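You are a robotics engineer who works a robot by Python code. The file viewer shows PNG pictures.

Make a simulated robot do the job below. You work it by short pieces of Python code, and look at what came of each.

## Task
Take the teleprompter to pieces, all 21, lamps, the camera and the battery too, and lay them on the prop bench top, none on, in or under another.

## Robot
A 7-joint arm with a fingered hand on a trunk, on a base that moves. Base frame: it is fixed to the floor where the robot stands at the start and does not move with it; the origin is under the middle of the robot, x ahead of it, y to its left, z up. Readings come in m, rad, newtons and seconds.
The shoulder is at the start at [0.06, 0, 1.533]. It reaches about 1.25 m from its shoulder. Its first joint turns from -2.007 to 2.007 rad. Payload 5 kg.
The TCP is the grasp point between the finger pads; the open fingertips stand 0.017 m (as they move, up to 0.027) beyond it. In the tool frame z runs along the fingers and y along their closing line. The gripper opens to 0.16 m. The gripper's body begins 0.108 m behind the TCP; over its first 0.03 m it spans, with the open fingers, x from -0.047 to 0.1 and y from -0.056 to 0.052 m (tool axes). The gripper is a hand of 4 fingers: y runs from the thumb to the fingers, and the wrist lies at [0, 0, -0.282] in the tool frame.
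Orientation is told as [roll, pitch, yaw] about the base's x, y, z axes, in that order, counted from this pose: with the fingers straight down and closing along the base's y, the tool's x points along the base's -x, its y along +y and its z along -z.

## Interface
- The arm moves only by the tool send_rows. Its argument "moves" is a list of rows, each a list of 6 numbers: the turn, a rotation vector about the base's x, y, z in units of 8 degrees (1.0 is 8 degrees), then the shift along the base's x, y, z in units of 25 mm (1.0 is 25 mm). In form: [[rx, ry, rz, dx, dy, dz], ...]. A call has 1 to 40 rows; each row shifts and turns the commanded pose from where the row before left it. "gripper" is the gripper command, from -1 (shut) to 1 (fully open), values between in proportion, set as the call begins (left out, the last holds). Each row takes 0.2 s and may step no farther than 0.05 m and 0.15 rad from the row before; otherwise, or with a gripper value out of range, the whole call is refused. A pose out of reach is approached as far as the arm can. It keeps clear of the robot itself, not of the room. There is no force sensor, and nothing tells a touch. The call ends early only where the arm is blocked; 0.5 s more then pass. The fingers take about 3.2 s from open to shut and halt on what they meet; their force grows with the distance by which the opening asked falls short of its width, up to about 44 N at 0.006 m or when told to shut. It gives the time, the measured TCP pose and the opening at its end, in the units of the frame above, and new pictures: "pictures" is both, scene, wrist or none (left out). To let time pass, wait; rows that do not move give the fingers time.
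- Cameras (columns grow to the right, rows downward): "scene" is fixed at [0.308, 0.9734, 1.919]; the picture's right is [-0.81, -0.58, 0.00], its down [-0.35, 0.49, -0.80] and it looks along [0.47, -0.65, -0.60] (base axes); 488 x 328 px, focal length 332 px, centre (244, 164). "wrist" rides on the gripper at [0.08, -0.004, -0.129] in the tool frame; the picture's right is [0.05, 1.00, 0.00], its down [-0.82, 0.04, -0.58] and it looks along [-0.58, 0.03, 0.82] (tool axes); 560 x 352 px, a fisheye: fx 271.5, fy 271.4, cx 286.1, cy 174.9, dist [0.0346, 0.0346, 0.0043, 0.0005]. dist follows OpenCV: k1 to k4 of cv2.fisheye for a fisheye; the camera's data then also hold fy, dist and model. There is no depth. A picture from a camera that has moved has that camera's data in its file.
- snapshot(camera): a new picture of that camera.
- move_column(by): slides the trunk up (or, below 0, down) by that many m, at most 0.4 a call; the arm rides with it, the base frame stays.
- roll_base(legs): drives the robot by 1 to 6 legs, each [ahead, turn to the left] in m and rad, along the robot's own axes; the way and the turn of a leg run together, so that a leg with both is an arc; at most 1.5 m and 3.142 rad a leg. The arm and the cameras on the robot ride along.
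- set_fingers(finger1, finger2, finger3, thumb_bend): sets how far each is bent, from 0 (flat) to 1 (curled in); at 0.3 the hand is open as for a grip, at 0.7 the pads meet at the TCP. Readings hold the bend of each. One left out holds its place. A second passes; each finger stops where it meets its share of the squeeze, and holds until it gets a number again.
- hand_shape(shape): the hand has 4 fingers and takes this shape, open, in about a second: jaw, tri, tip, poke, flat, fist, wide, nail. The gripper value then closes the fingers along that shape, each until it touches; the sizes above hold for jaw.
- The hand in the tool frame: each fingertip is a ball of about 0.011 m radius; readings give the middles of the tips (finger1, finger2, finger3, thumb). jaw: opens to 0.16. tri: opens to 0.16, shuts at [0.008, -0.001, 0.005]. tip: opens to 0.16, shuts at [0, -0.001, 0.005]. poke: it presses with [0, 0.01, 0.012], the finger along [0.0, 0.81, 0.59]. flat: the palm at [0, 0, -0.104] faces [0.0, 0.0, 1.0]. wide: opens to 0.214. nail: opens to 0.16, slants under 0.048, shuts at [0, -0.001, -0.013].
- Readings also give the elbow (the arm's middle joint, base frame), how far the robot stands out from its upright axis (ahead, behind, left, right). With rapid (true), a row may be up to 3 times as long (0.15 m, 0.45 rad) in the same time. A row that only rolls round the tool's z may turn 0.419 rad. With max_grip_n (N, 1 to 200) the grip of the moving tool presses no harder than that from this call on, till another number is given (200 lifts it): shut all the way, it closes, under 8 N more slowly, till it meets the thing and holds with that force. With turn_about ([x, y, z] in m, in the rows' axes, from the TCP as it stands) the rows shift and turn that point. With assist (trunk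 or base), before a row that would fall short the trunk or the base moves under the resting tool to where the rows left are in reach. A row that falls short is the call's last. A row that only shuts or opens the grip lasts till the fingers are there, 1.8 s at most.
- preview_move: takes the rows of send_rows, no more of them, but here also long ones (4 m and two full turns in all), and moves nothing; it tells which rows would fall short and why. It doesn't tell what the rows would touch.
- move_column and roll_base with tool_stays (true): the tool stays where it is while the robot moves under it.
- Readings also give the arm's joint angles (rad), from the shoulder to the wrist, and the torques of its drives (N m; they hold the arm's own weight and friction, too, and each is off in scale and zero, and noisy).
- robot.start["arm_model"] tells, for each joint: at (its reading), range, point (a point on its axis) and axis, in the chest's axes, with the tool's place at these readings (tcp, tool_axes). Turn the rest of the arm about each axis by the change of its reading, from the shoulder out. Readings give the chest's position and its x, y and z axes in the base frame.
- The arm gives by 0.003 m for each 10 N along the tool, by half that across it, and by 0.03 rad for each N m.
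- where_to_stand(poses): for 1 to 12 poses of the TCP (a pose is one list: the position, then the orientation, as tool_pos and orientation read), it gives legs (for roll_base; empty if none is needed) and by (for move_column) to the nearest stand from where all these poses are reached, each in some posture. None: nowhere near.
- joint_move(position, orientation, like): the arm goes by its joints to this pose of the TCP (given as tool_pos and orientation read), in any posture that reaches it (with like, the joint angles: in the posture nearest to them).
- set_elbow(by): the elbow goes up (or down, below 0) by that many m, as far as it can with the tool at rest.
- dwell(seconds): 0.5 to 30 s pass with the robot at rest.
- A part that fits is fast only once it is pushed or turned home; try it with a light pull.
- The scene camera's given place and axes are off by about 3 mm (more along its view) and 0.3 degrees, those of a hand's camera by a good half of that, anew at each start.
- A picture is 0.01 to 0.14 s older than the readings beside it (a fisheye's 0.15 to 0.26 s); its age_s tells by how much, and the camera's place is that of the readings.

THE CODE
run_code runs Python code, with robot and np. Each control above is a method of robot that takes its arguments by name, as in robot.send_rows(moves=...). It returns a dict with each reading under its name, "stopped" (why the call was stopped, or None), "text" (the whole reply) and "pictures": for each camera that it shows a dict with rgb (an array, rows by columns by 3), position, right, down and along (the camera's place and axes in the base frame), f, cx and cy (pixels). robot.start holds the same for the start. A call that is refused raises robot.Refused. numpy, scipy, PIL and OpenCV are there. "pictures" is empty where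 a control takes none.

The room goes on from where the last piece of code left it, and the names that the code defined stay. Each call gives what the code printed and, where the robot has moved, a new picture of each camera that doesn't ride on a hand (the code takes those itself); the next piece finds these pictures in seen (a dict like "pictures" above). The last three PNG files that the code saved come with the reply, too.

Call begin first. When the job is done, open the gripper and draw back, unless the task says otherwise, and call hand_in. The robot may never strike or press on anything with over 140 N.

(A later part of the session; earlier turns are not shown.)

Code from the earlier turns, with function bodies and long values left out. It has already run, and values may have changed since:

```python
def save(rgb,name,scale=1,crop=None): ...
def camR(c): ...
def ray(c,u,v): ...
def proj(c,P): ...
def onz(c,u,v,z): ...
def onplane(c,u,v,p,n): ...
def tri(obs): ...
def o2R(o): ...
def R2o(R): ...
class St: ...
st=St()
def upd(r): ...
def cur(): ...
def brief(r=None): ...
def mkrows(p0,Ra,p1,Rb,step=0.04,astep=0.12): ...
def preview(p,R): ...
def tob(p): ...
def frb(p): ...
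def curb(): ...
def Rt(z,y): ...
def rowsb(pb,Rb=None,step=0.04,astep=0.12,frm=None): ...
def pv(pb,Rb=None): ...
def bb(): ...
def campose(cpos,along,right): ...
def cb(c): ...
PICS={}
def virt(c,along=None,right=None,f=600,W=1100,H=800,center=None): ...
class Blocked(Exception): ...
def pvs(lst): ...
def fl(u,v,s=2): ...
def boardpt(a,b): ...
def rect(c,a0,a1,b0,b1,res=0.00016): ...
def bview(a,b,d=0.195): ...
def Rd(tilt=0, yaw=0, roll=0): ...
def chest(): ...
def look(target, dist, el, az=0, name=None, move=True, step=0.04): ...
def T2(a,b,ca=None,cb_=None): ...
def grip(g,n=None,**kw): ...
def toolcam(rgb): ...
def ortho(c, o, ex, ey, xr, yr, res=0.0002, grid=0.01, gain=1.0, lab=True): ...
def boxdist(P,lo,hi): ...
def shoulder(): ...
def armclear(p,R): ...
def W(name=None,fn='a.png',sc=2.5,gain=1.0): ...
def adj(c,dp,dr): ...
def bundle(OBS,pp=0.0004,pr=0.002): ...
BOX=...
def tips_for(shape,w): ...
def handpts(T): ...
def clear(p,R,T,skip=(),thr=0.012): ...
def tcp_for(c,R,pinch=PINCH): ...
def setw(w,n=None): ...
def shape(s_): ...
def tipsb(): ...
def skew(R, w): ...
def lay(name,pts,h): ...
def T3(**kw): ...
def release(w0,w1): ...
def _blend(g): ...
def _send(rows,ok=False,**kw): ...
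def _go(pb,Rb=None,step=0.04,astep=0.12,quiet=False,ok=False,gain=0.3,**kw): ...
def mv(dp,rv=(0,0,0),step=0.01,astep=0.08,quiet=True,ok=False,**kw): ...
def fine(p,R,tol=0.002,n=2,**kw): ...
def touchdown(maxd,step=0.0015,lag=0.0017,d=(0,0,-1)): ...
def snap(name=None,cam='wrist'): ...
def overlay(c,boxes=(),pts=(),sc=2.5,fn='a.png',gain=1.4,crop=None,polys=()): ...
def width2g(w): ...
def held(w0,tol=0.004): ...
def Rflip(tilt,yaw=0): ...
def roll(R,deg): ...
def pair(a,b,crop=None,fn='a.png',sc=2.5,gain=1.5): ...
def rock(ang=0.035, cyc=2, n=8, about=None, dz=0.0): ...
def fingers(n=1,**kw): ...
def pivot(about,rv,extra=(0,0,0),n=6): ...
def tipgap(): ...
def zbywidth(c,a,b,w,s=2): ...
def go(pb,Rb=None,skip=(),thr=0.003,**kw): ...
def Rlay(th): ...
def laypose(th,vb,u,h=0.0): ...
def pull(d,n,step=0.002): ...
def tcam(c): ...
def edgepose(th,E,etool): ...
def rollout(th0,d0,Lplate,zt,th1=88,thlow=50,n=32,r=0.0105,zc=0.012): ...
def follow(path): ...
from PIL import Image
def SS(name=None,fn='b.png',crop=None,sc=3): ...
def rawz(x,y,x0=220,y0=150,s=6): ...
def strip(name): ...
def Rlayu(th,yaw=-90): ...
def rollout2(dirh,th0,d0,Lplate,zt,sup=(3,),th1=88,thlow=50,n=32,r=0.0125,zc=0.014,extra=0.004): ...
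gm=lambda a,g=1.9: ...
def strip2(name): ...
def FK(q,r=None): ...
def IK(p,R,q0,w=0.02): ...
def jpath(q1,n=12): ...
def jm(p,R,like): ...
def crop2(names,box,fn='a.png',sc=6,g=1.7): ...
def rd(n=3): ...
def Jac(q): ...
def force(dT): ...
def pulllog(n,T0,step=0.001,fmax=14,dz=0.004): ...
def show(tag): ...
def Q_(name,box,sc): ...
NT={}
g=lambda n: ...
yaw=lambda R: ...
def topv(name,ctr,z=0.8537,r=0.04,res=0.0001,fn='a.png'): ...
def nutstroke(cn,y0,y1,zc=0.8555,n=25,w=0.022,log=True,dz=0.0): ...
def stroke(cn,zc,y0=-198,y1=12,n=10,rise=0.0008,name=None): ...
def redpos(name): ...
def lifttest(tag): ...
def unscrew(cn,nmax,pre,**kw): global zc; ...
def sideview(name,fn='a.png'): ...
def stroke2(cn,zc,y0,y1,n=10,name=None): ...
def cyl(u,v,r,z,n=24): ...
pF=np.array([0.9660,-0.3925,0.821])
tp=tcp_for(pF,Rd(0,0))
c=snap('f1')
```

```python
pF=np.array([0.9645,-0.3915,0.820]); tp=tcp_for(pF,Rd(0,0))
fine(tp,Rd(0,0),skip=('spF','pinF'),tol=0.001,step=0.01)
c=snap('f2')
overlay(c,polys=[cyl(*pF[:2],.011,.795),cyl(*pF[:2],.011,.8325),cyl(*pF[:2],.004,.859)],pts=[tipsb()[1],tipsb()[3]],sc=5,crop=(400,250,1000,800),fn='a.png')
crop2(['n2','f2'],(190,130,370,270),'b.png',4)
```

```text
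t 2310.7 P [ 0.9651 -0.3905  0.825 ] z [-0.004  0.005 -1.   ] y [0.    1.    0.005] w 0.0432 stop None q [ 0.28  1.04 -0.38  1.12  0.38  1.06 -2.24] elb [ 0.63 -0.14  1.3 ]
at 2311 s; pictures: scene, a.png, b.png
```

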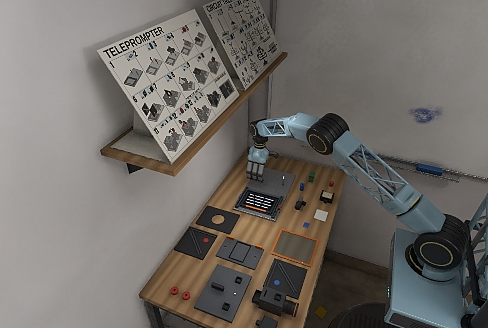

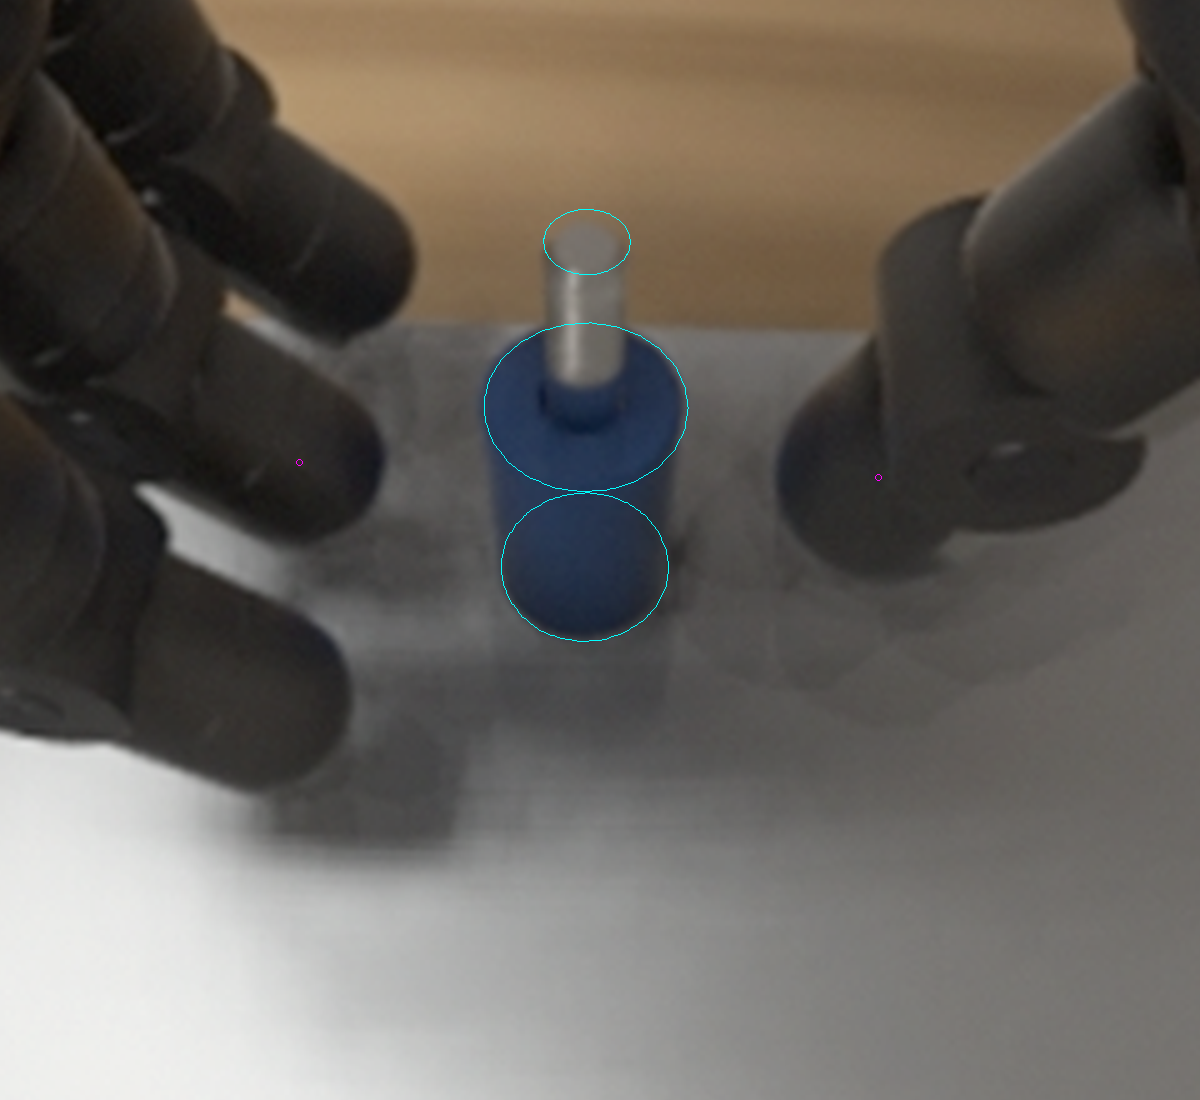

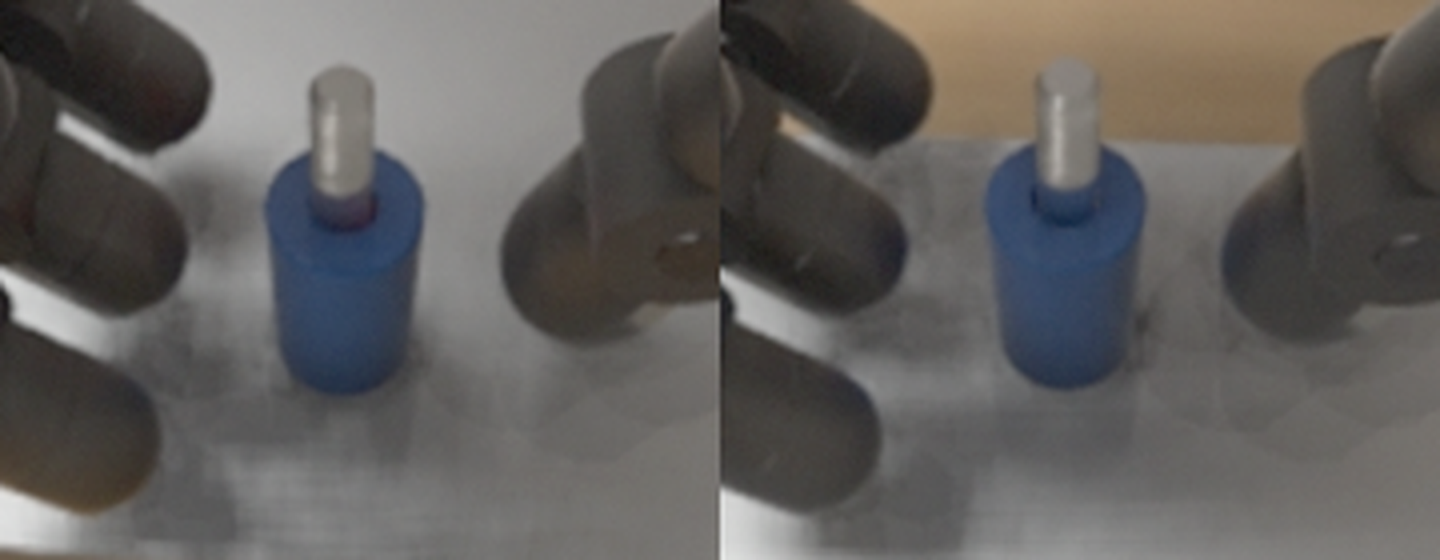

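```python
P0,T0=rd(3)
print(setw(0,8)); print(np.round(st.r['fingertips'],4).tolist())
show('closed')
pulllog(6,T0,step=0.001,fmax=9,dz=0.004)
if st.cmd[0][2]-curb()[0][2]<0.002:
    pulllog(14,T0,step=0.003,fmax=9,dz=0.036)
W('f3','a.png',2,1.5)
```

```text
0.0099
[[0.03, 0.0029, 0.005], [0.0005, 0.0197, 0.0068], [-0.0301, 0.0062, 0.0051], [-0.0005, -0.0206, 0.0044]]
closed [ 0.9667 -0.3905  0.8259] -0.9 [ 1.3  1.2 -1.3] 0.0417
[ 0.9666 -0.3904  0.8261] -0.1 [-1.4  3.2  1.2] 0.0417
[ 0.9657 -0.3916  0.8262] 0.8 [-0.9  2.7 -0.2] 0.0417
[ 0.9657 -0.3916  0.8262] 1.8 [-0.1  4.4  0. ] 0.0417
[ 0.966  -0.3918  0.8287] 0.3 [-1.4  2.7  0.8] 0.0399
[ 0.9646 -0.3907  0.8332] -1.2 [ 2.4  1.7 -0.9] 0.0399
[ 0.9659 -0.3913  0.8349] 0.1 [-0.6  3.1  1.8] 0.0399
[ 0.9643 -0.3915  0.8383] -0.3 [0.5 1.9 1.3] 0.0404
[ 0.9663 -0.3918  0.841 ] 0.0 [0.2 3.1 1.1] 0.0404
[ 0.9646 -0.3916  0.8436] 0.4 [ 1.2  3.2 -0.5] 0.0404
[ 0.965  -0.3913  0.8471] -0.1 [-1.1  3.5  1.2] 0.0413
[ 0.9656 -0.3917  0.8491] 0.9 [ 0.5  2.3 -0.3] 0.0403
[ 0.9645 -0.3919  0.8521] 0.9 [-1.1  2.5 -1.9] 0.0402
[ 0.9658 -0.3919  0.8559] 0.1 [ 0.6  0.7 -0.5] 0.0384
[ 0.965  -0.391   0.8576] 1.4 [ 0.2  2.4 -0.2] 0.0395
[ 0.9648 -0.3911  0.8616] 0.4 [ 0.2  1.1 -0.3] 0.0385
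[ 0.9661 -0.3924  0.8656] -0.6 [ 2.5  0.3 -1.8] 0.04
at 2329 s; pictures: scene, a.png
```

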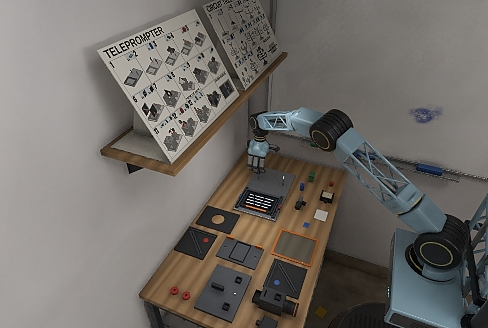

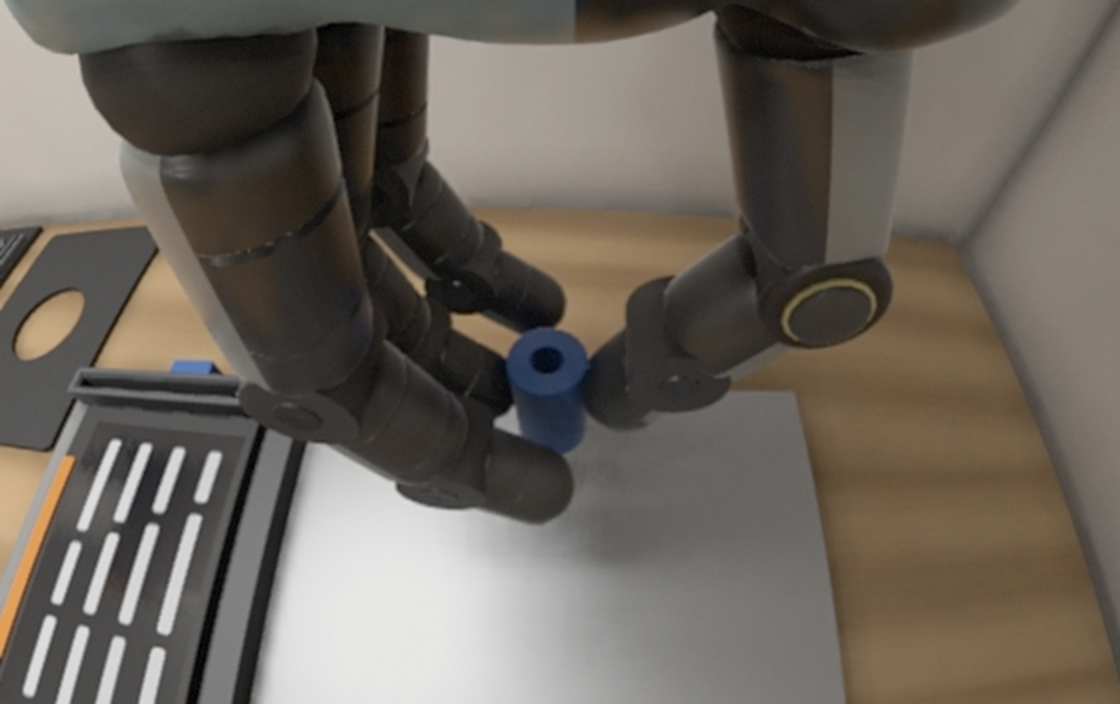

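```python
pulllog(16,T0,step=0.003,fmax=9,dz=0.04)
print(curb()[0])
assert curb()[0][2]>0.90
BOX.pop('spF'); BOX['pinF']=((0.9605,-0.3955,0.795),(0.9685,-0.3875,0.859))
mv((0,0,0.012))
print(pvs([((0.96,0.0,0.90),Rd(0,0)),((1.0,0.245,0.88),Rd(0,0)),((1.0,0.245,0.81),Rd(0,0))]))
go((0.95,-0.25,0.915),Rd(0,0),step=0.02,quiet=True)
go((0.96,0.05,0.88),Rd(0,0),step=0.025,quiet=True)
go((1.0,0.245,0.87),Rd(0,0),step=0.025,quiet=True)
fine(np.array([1.0,0.245,0.819]),Rd(0,0),step=0.015)
print(tipgap(),clear(*curb(),st.r['fingertips'],thr=0.03))
W('f4','a.png',2,1.5)
```

```text
[ 0.9662 -0.3921  0.8686] -0.6 [ 1.4  0.2 -1.4] 0.04
[ 0.9659 -0.3914  0.8707] 0.3 [ 2.3 -1.9 -3.7] 0.04
[ 0.965  -0.3908  0.8741] -0.1 [ 1.5 -1.4 -1.6] 0.04
[ 0.9656 -0.3906  0.8777] -0.7 [ 1.3 -0.7 -1.7] 0.04
[ 0.9651 -0.3904  0.8806] -0.6 [ 1.7  0.4 -1.1] 0.04
[ 0.9656 -0.392   0.8835] -0.5 [ 1.6 -0.3 -0.7] 0.04
[ 0.9656 -0.3909  0.8864] -0.4 [ 1.4 -1.8 -2.6] 0.04
[ 0.9653 -0.3921  0.8901] -1.1 [ 1.5 -1.4 -2.1] 0.04
[ 0.966  -0.3903  0.892 ] 0.0 [ 3.6 -2.2 -2. ] 0.04
[ 0.9661 -0.3908  0.896 ] -1.0 [ 2.5 -1.1 -1.4] 0.04
[ 0.9662 -0.3905  0.8977] 0.3 [ 2.4 -0.7 -0.9] 0.04
[ 0.964  -0.392   0.9004] 0.6 [ 1.2  0.1 -0.9] 0.04
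[ 0.9648 -0.3917  0.9039] 0.1 [ 1.9  0.5 -2.8] 0.04
[ 0.9651 -0.3913  0.9083] -1.3 [ 1.9 -1.  -2.2] 0.04
[ 0.9651 -0.3913  0.9083]
6 every row is in reach
t 2350.7 P [1.0008 0.2459 0.818 ] z [ 0.005  0.006 -1.   ] y [-0.     1.     0.006] w 0.009 stop None q [-0.5   1.01 -0.38  1.2   0.39  1.   -1.49] elb [0.59 0.19 1.32]
0.0393 [('table', 'f2.0', 17.9)]
at 2351 s; pictures: scene, a.png
```

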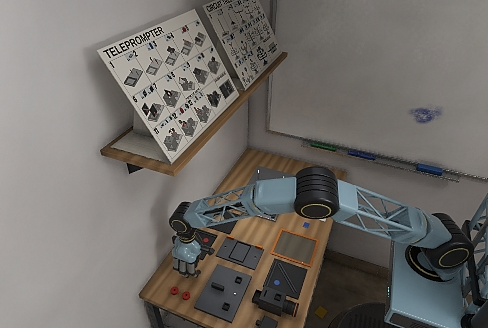

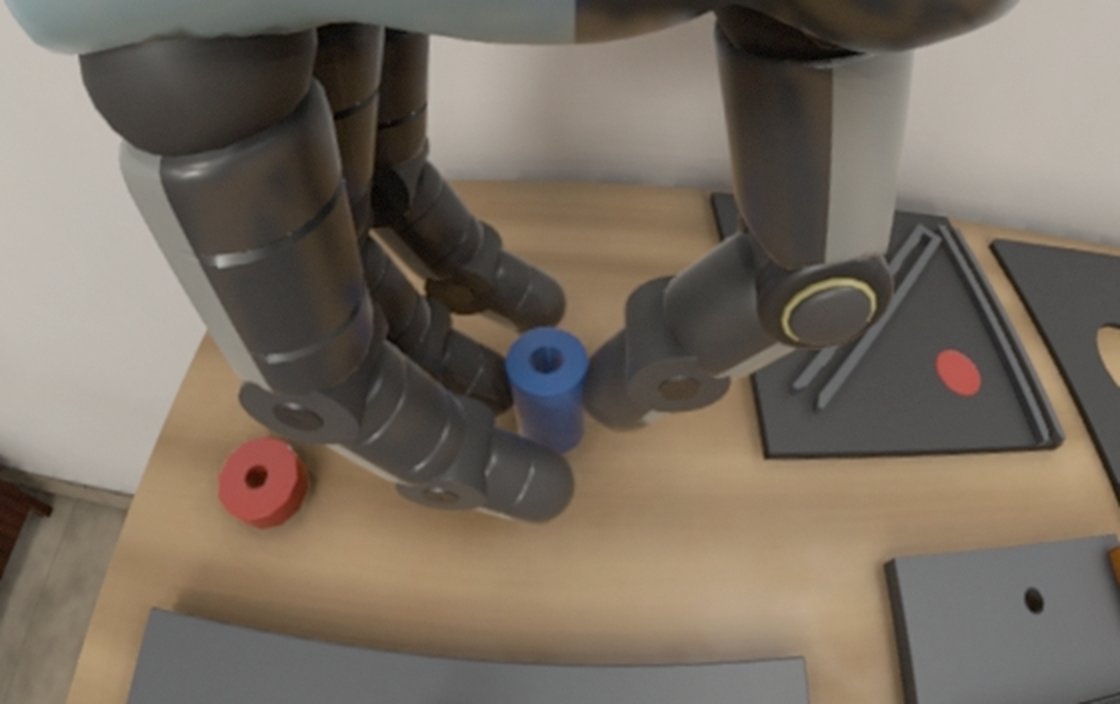

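```python
P0,T0=rd(2)
mv((0,0,-0.006),step=0.002)
for i in range(7):
    mv((0,0,-0.0008)); P=show('dn')
    if P[2]-st.cmd[0][2]>0.0017 and i>2: break
W('f5',None); crop2(['f4','f5'],(220,140,330,270),'a.png',6)
```

```text
dn [1.0001 0.2451 0.812 ] -0.1 [-1.  -0.2  2. ] 0.0393
dn [1.0002 0.2453 0.8118] -0.7 [-1.8 -0.1  1.1] 0.0393
dn [1.0009 0.2459 0.811 ] -0.7 [-1.  -1.1  0.9] 0.0393
dn [1.0008 0.2459 0.811 ] -1.5 [-1.4  0.5  0.4] 0.0393
dn [1.0009 0.246  0.8105] -1.8 [-0.1  1.  -2.1] 0.0382
at 2357 s; pictures: scene, a.png
```

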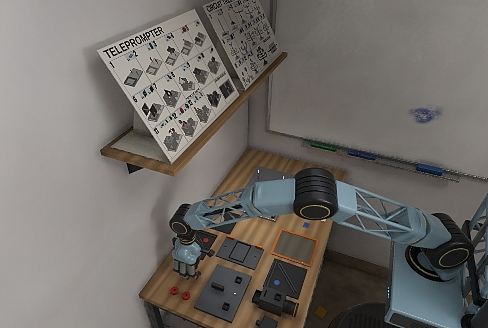

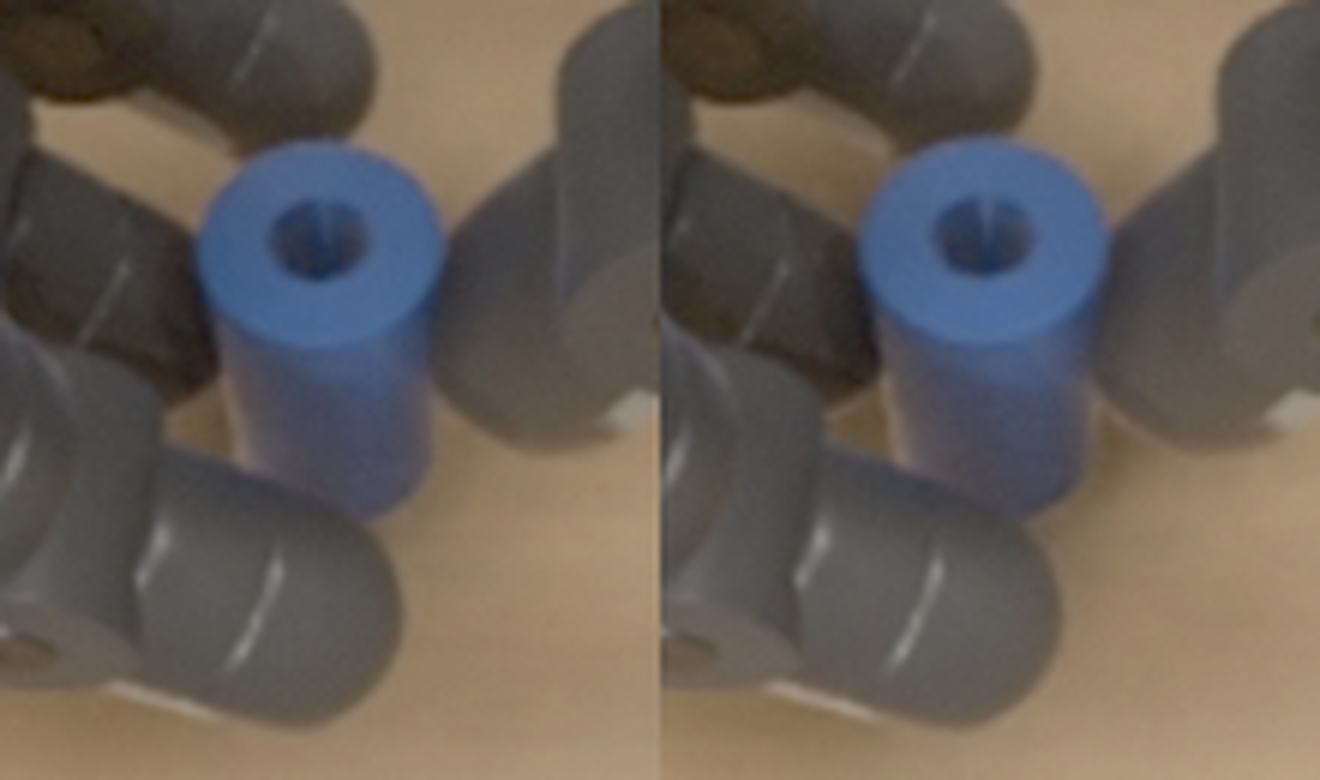

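```python
release(0.016,0.042); print(tipgap())
go(curb()[0]+[0,0,0.08],Rd(0,0),step=0.015,quiet=True)
W('f6','b.png',2,1.5)
BOX['sp2_']=((0.989,0.233,0.782),(1.012,0.256,0.82))
print(list(PICS.keys()))
print(NT if len(str(NT))<3000 else type(NT))
```

```text
0.0631
['b0', 'u0', 'u1', 'u2', 'b1', 'bb0', 'bb1', 'bb2', 'bb3', 'f0', 'f1', 'f2', 's1', 's2', 's3', 's4', 's5', 'y0', 'y1', 'y2', 'y3', 'y4', 'y5', 'y6', 'y7', 'y8', 'y9', 'y10', 'y11', 'y12', 'y13', 'l0', 'l1', 'l2', 'l3', 'l4', 'w0', 'w1', 'w2', 'l5', 'l6', 'l7', 'm0', 'm1', 'm2', 'r0', 'r1', 'r2', 'r3', 'r4', 'r5', 'r6', 'l8', 'l9', 'l10', 'l11', 't0', 't1', 't2', 't3', 't4', 't5', 't6', 't7', 't8', 't9', 't10', 'n0', 'n1', 'n2', 'n3', 'n4', 'n50', 'n51', 'n52', 'n6', 'n7', 'n8', 'n9', 'n10', 'n11', 'n12', 'n13', 'n14', 'n15', 'h0', 'h1', 'h2', 'k0', 'k1', 'k2', 'k3', 'k4', 'k5', 'k6', 'k7', 'k8', 'k9', 'k10', 'k11', 'k12', 'g0', 'g1', 'g2', 'g3', 'g4', 'g5', 'g6', 'g_a', 's_a', 'g_b', 's_b', 'g_c', 's_c', 'g_d0', 'g_d1', 'g_d2', 'g_d3', 'g_d4', 'g_e0', 'g_e1', 'g_e2', 'g_e3', 'g_e', 'g_f', 'g_g', 'g_h', 'g_i', 'w_a', 'w_b', 'w_c', 's_d', 'w_d', 'w_e0', 'w_e1', 'w_e2', 'w_e3', 'w_e4', 'w_f', 'w_g', 'w_h', 't_a', 't_b', 'f_a', 'f_b', 'f_c', 'f_d', 'f_e0', 'f_e1', 'f_e2', 'f_e3', 'f_f', 'f_g', 'f_h', 'm_a', 'm_b', 'm_c', 'm_d', 'm_e', 'm_f', 'm_g', 'm_h', 'c_a', 'c_b', 'c_c', 'c_d', 'c_e', 'c_f', 'c_g', 'c_h', 'b_a', 'b_b', 'b_c', 'b_d', 'b_e', 'b_f', 'c_i', 'c_j', 'c_k', 'c_l', 'c_m', 'c_n', 'c_o', 'c_p', 'c_q', 'c_r', 'c_s', 'c_t', 'c_u', 'c_v', 'c_w', 'c_x', 'c_y', 'c_z0', 'c_z1', 'c_z2', 'c_z3', 'c_z4', 'c_z5', 'c_z6', 'c_z7', 'c_1', 'c_2', 'c_3', 'c_4', 'k_a', 'k_b', 'k_c', 'k_d', 'k_e', 'nl100', 'nl66', 'nl56', 'nl48', 'nl38', 'nl28', 'nl16', 'nl0', 'n_a', 'n_b', 'n_c', 'n_d', 'n_e', 'n_f', 'n_g0', 'n_g1',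 'n_g2', 'n_g3', 'n_h', 'n_i', 'n_j', 'n_k', 'n_m', 'n_n', 'n_o', 'n_p', 'n_q0', 'n_q1', 'n_q2', 'n_q3', 'n_r', 'n_s', 'n_t', 'n_u', 'n_v', 'n_w', 'n_x', 'n_y', 'n_z0', 'n_z1', 'n_z2', 'n_z3', 'n_z4', 'n_1', 'n_2', 'n_3', 'n_4', 'n_5', 'n_60', 'n_61', 'n_62', 'n_63', 'n_7', 'n_8', 'n_90', 'n_91', 'n_92', 'n_A0', 'n_A0u', 'n_A1', 'n_A1u', 'n_A2', 'n_A2u', 'n_A3', 'n_A3u', 'n_A4', 'n_A4u', 'n_B0', 'n_B1', 'n_B2', 'n_B3', 'n_B4', 'n_C', 'n_D', 'n_E0', 'n_E1', 'n_E2', 'n_E3', 'n_E4', 'n_F', 'n_G', 'o_a', 'o_b0', 'o_b1', 'o_b2', 'o_b3', 'o_b4', 'o_c', 'o_c0', 'o_c1', 'o_c2', 'o_c3', 'o_d0', 'o_d1', 'o_d2', 'o_d3', 'o_d4', 'o_d5', 'o_d6', 'o_e0', 'o_e1', 'o_e2', 'o_e3', 'o_e4', 'o_f', 'o_g', 's_1', 's_2', 's_3', 's_4', 's_5', 's_6', 's_7', 's0', 'n1b', 'n5', 'f3', 'f4', 'f5', 'f6']
{0.1: array([[ 0.03  ,  0.1246, -0.0147],
       [ 0.0005,  0.0601,  0.0066],
       [-0.0301,  0.121 , -0.0116],
       [-0.0004, -0.0631,  0.0044]]), 0.066: array([[ 0.0294,  0.1255, -0.0147],
       [ 0.0003,  0.0443,  0.0025],
       [-0.0297,  0.1247, -0.015 ],
       [ 0.0001, -0.0465, -0.0013]]), 0.056: array([[ 0.0296,  0.1252, -0.0147],
       [ 0.0005,  0.0388, -0.006 ],
       [-0.0297,  0.1247, -0.015 ],
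       [ 0.0006, -0.041 , -0.0076]]), 0.048: array([[ 0.0299,  0.125 , -0.015 ],
       [-0.0008,  0.0341, -0.0114],
       [-0.03  ,  0.1231, -0.0151],
       [ 0.0008, -0.0372, -0.013 ]]), 0.038: array([[ 0.0299,  0.125 , -0.015 ],
       [ 0.0004,  0.0285, -0.0122],
       [-0.03  ,  0.1231, -0.0151],
       [-0.0011, -0.0318, -0.0139]]), 0.028: array([[ 0.0305,  0.1213, -0.0118],
       [-0.0001,  0.024 , -0.0116],
       [-0.0314,  0.1235, -0.0153],
       [-0.0001, -0.0261, -0.014 ]]), 0.016: array([[ 0.0304,  0.1257, -0.0145],
       [ 0.0005,  0.0194, -0.0127],
       [-0.0302,  0.1235, -0.0129],
       [ 0.0008, -0.0211, -0.0135]]), 0.0: array([[ 0.0293,  0.1061, -0.0024],
       [ 0.    ,  0.0074, -0.0122],
       [-0.0307,  0.1094, -0.002 ],
       [-0.0002, -0.0119, -0.0139]])}
at 2363 s; pictures: scene, b.png
```

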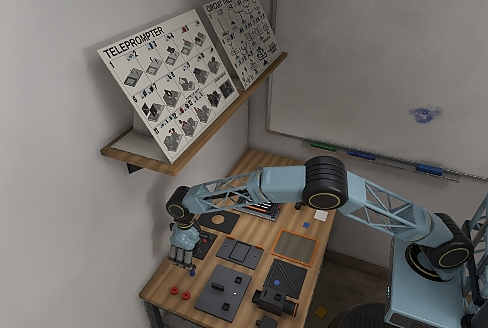

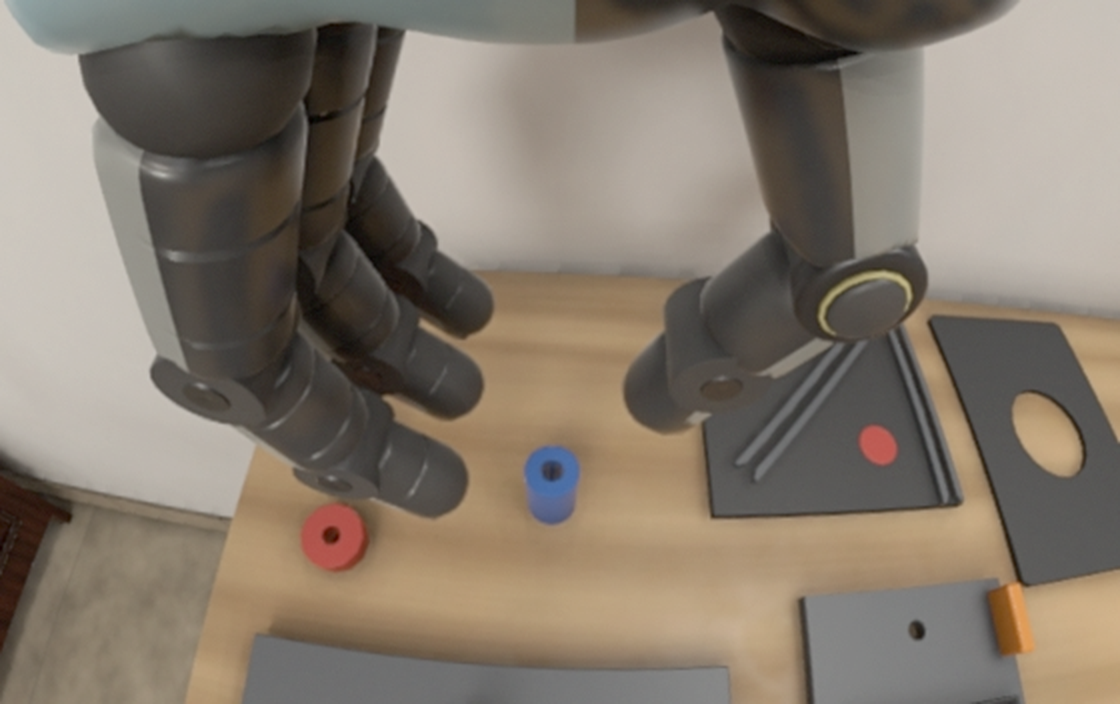

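```python
go((0.96,0.1,0.92),Rd(0,0),quiet=True)
setw(0.16)
go((0.86,-0.22,0.89),Rd(0,0),quiet=True)
W('T1','a.png',2.5,1.6)
go((0.95,-0.22,0.87),Rd(0,0),quiet=True)
W('T2','b.png',2.5,1.6)
save(np.hstack([gm(np.rot90(PICS[n]['rgb'],2),1.3) for n in ('bb0','bb1')]),'c.png',1.5)
```

```text
at 2371 s; pictures: scene, a.png, b.png, c.png
```

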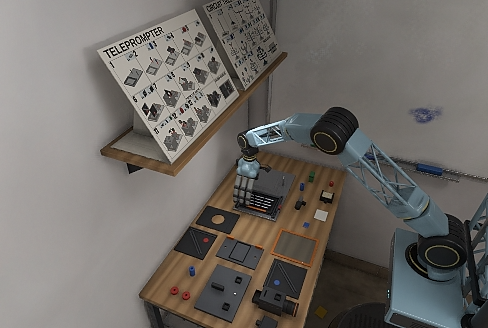

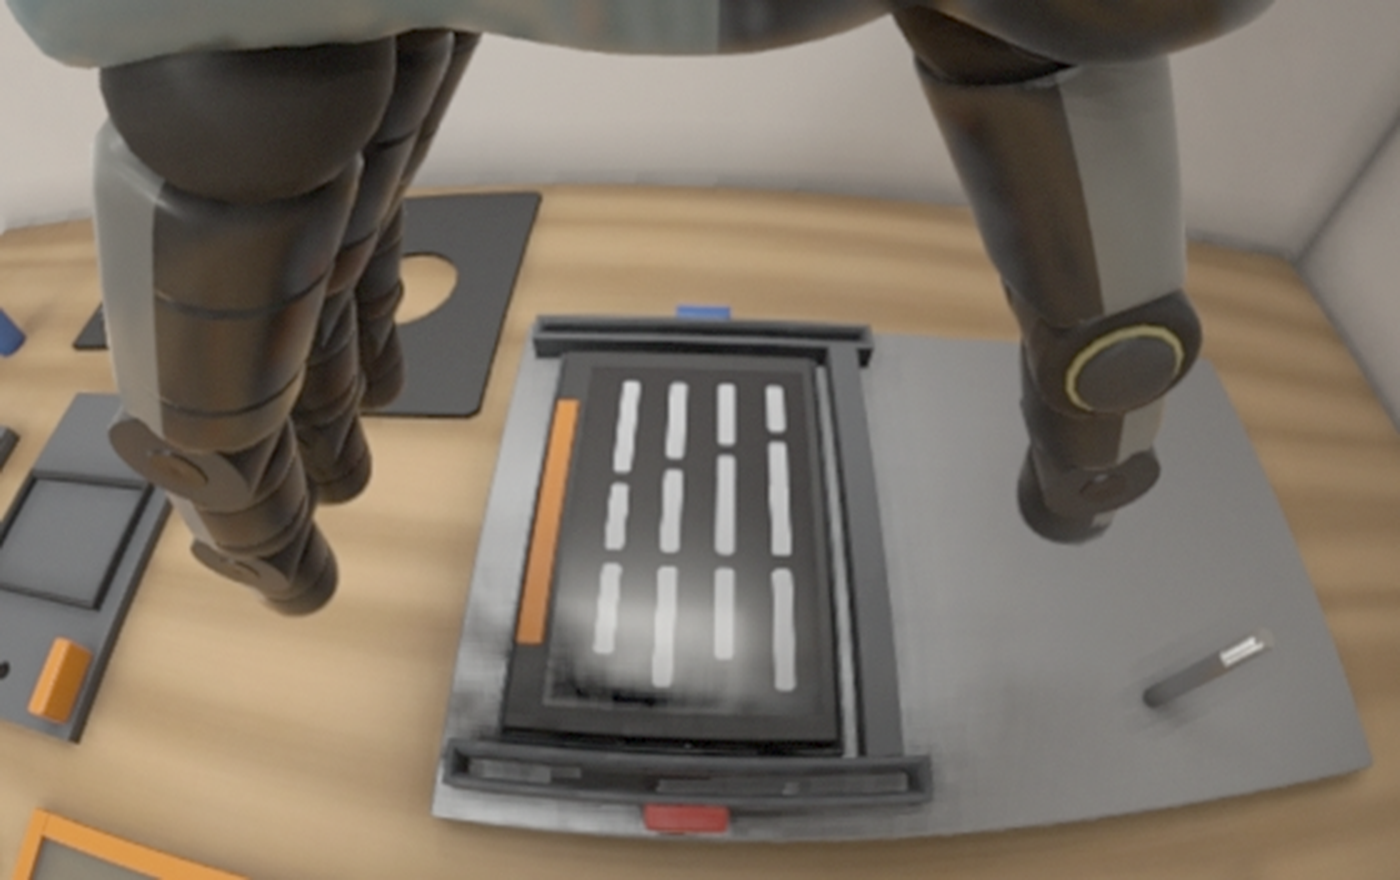

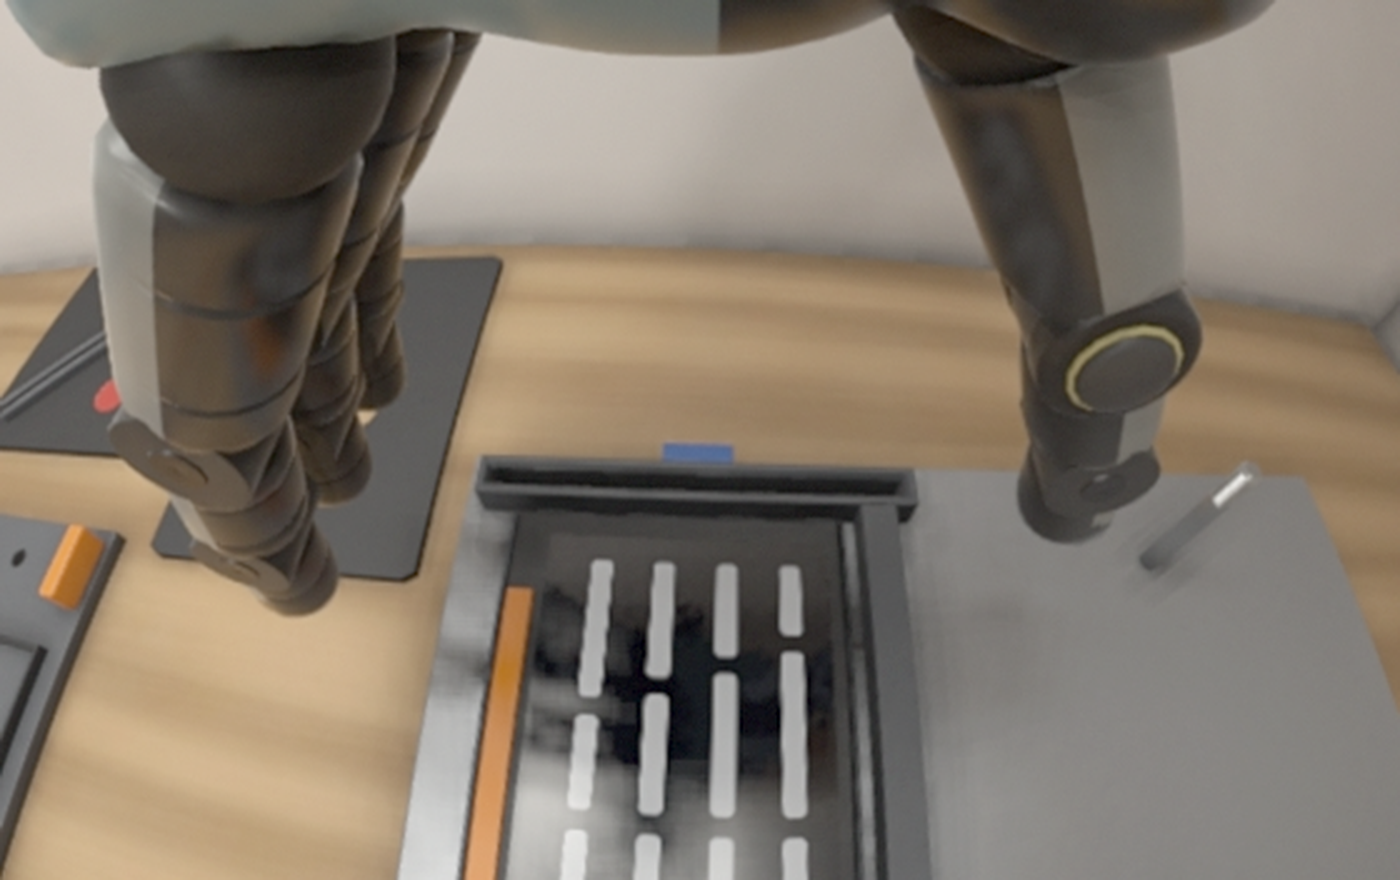

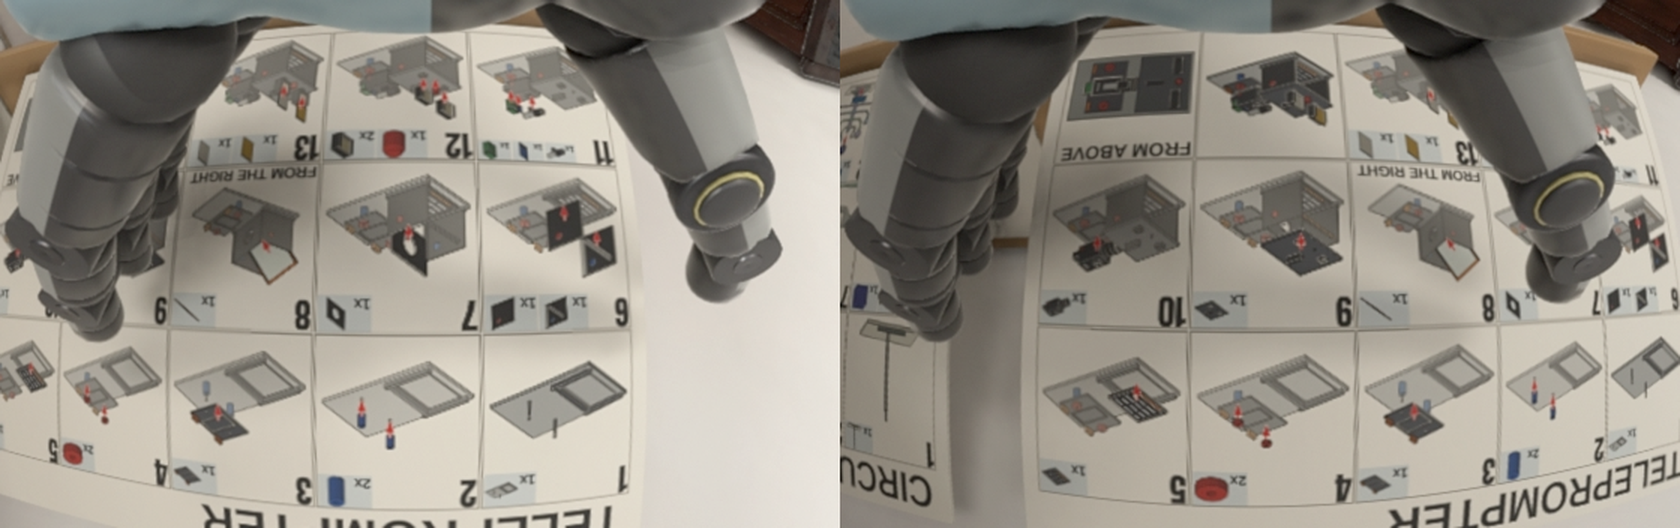

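```python
a=PICS['bb0']['rgb']; b=PICS['bb1']['rgb']
A_=Image.fromarray(a[35:130,130:245]).resize((805,665),Image.LANCZOS); B_=Image.fromarray(b[30:125,325:440]).resize((805,665),Image.LANCZOS)
save(np.hstack([np.array(A_),np.array(B_)]),'a.png',1)
o=ortho(PICS['T1'],(0,0,0.805),(0,1,0),(1,0,0),(-0.135,-0.315),(1.02,0.78),res=0.0002,gain=2.0,grid=0.01) if False else None
def orv(name,z,ur,vr,res=0.0002,g=2.0,grid=0.01):
    return ortho(PICS[name],(0,0,z),(0,1,0),(1,0,0),vr,ur,res=res,gain=g,grid=grid)
save(np.hstack([orv('T1',0.805,(1.01,0.78),(-0.14,-0.31)),orv('T2',0.805,(1.01,0.78),(-0.14,-0.31))]),'b.png',1)
```

```text
at 2371 s; pictures: a.png, b.png
```

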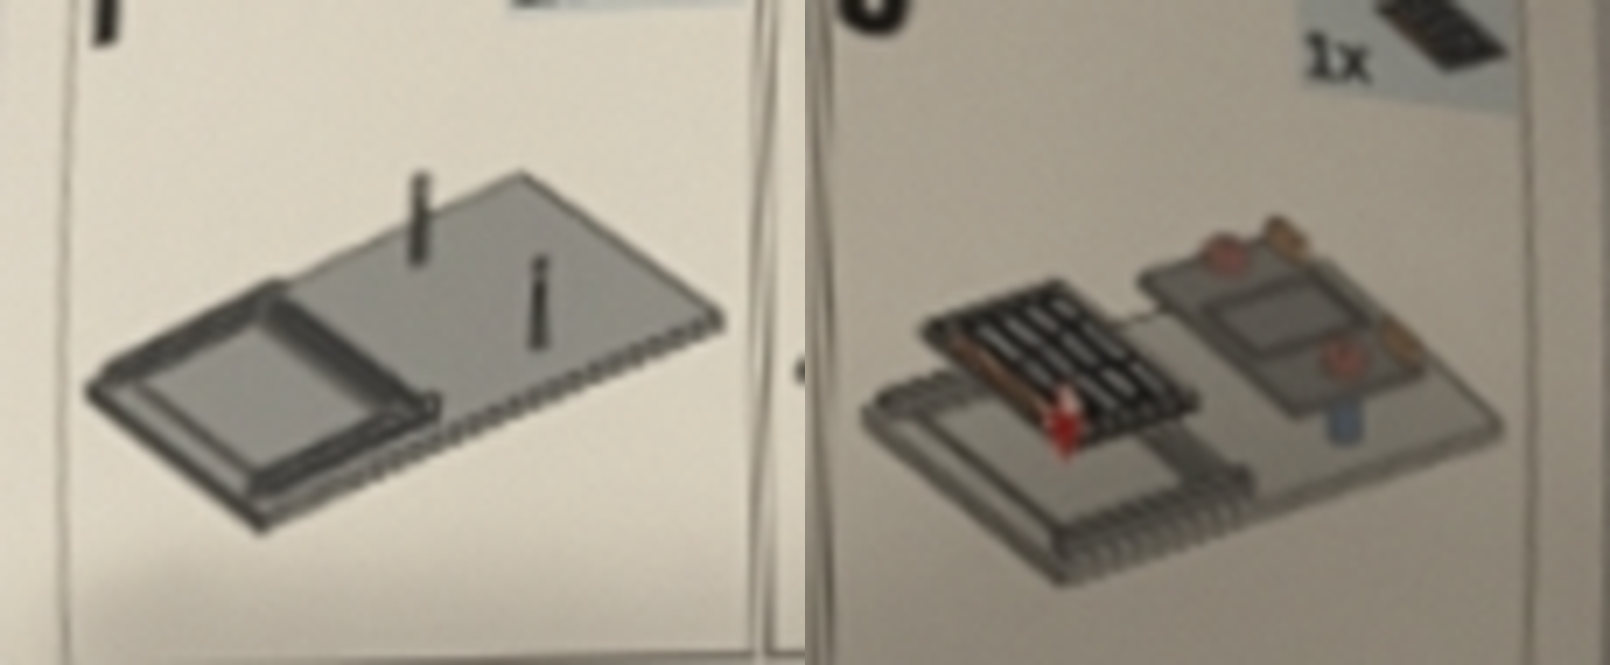

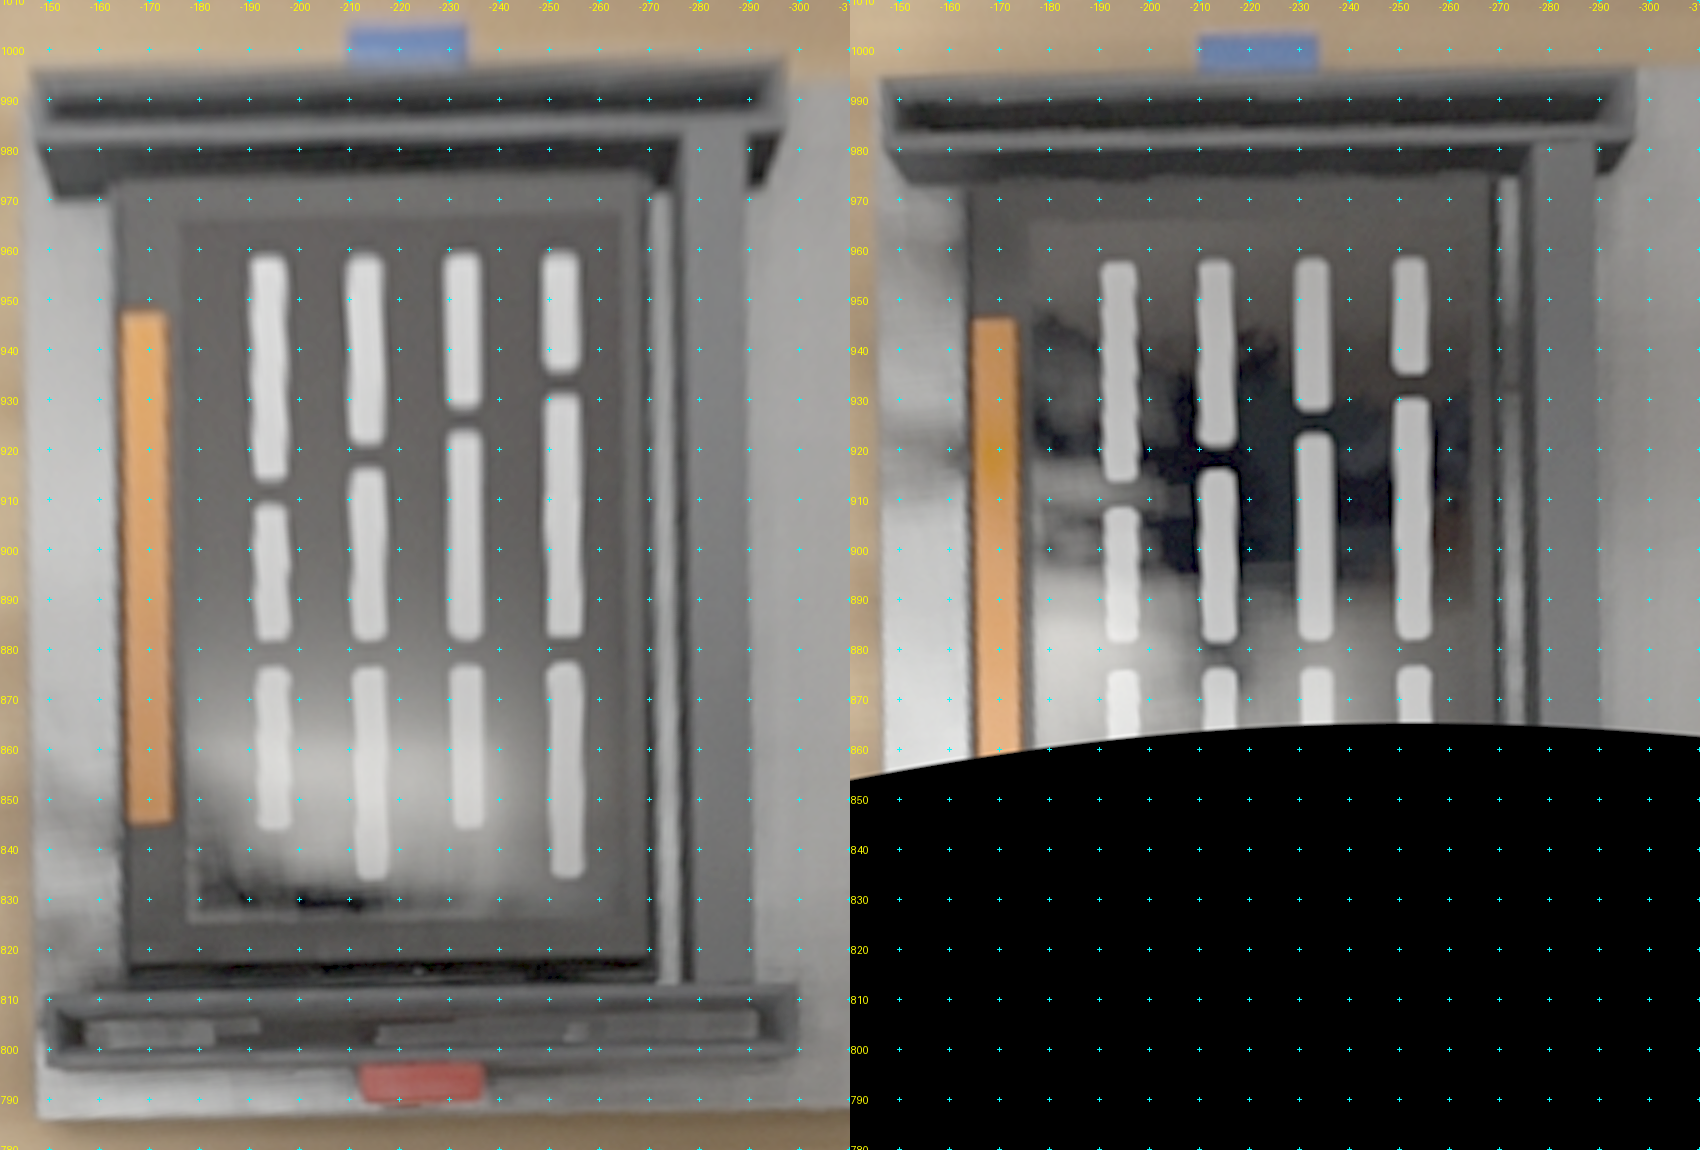

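```python
save(np.vstack([np.hstack([gm(np.rot90(PICS[n]['rgb'],2)[130:250,190:370],1.9) for n in ns]) for ns in (('nl48','nl28'),('nl16','nl0'))]),'c.png',4)
go((0.896,-0.16,0.92),Rd(0,0),quiet=True)
R1=Rd(35,-90)
print(pvs([((0.896,-0.16,0.92),Rd(0,-90)),((0.896,-0.20,0.90),R1),((0.896,-0.215,0.86),R1)]))
print(clear(np.array([0.896,-0.215,0.86]),R1,st.r['fingertips'],thr=0.04))
```

```text
7 every row is in reach
[('rails', 'f1.0', 18.9), ('base', 'f1.0', 31.9)]
at 2372 s; pictures: scene, c.png
```

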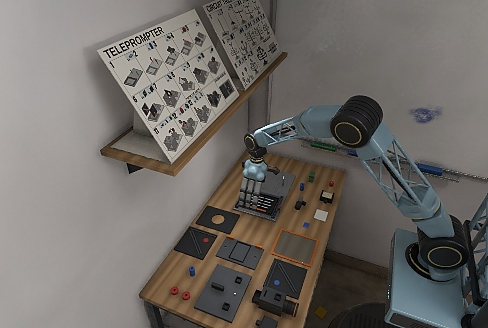

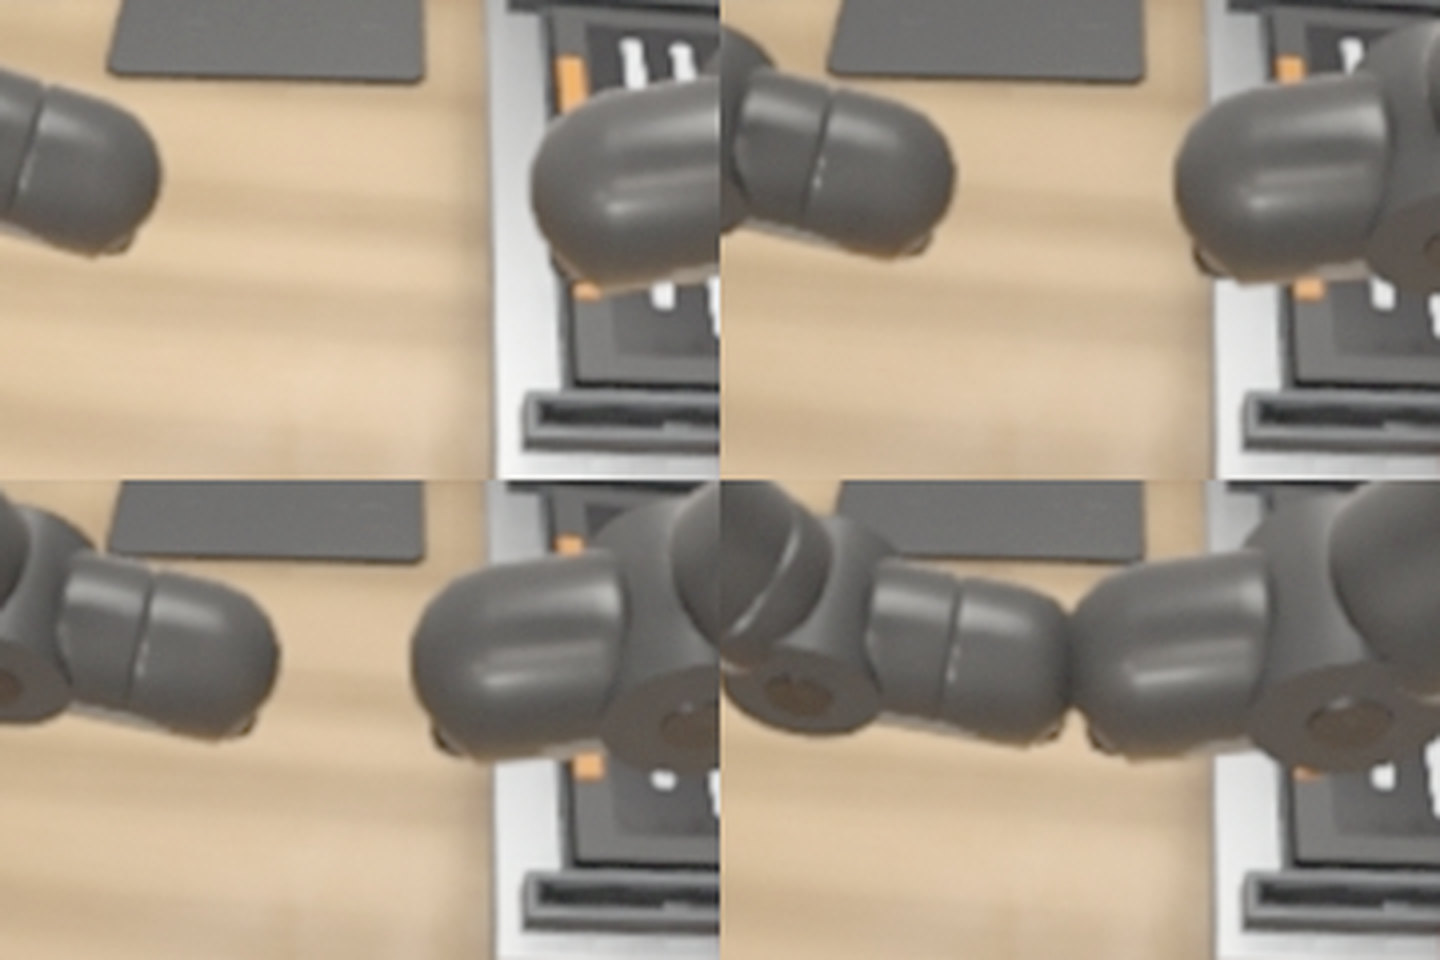

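```python
go((0.896,-0.16,0.92),Rd(0,-90),quiet=True)
R1=Rd(40,-90)
go((0.896,-0.20,0.90),R1,quiet=True); bb()
fine(np.array([0.896,-0.235,0.862]),R1)
W('T3','a.png',2.5,1.9)
c=PICS['T3']; print(c['position'])
save(np.vstack([ortho(c,(0,-0.165,0),(1,0,0),(0,0,1),(0.99,0.80),(0.825,0.78),res=0.000125,gain=2.2,grid=0.005,lab=True)]),'b.png',1)
```

```text
t 2377.8 P [ 0.8962 -0.1992  0.9006] z [ 0.004 -0.641 -0.767] y [1.    0.002 0.003] w 0.1593 stop None q [-0.61  0.96 -0.95  1.7   0.06  0.7  -0.09] elb [0.57 0.21 1.35]
t 2378.7 P [ 0.8964 -0.2351  0.8613] z [-0.001 -0.643 -0.766] y [ 1.     0.001 -0.002] w 0.1593 stop None q [-0.54  1.01 -0.92  1.7   0.07  0.64 -0.1 ] elb [0.59 0.19 1.32]
[ 0.8921 -0.0914  0.9076]
at 2379 s; pictures: scene, a.png, b.png
```

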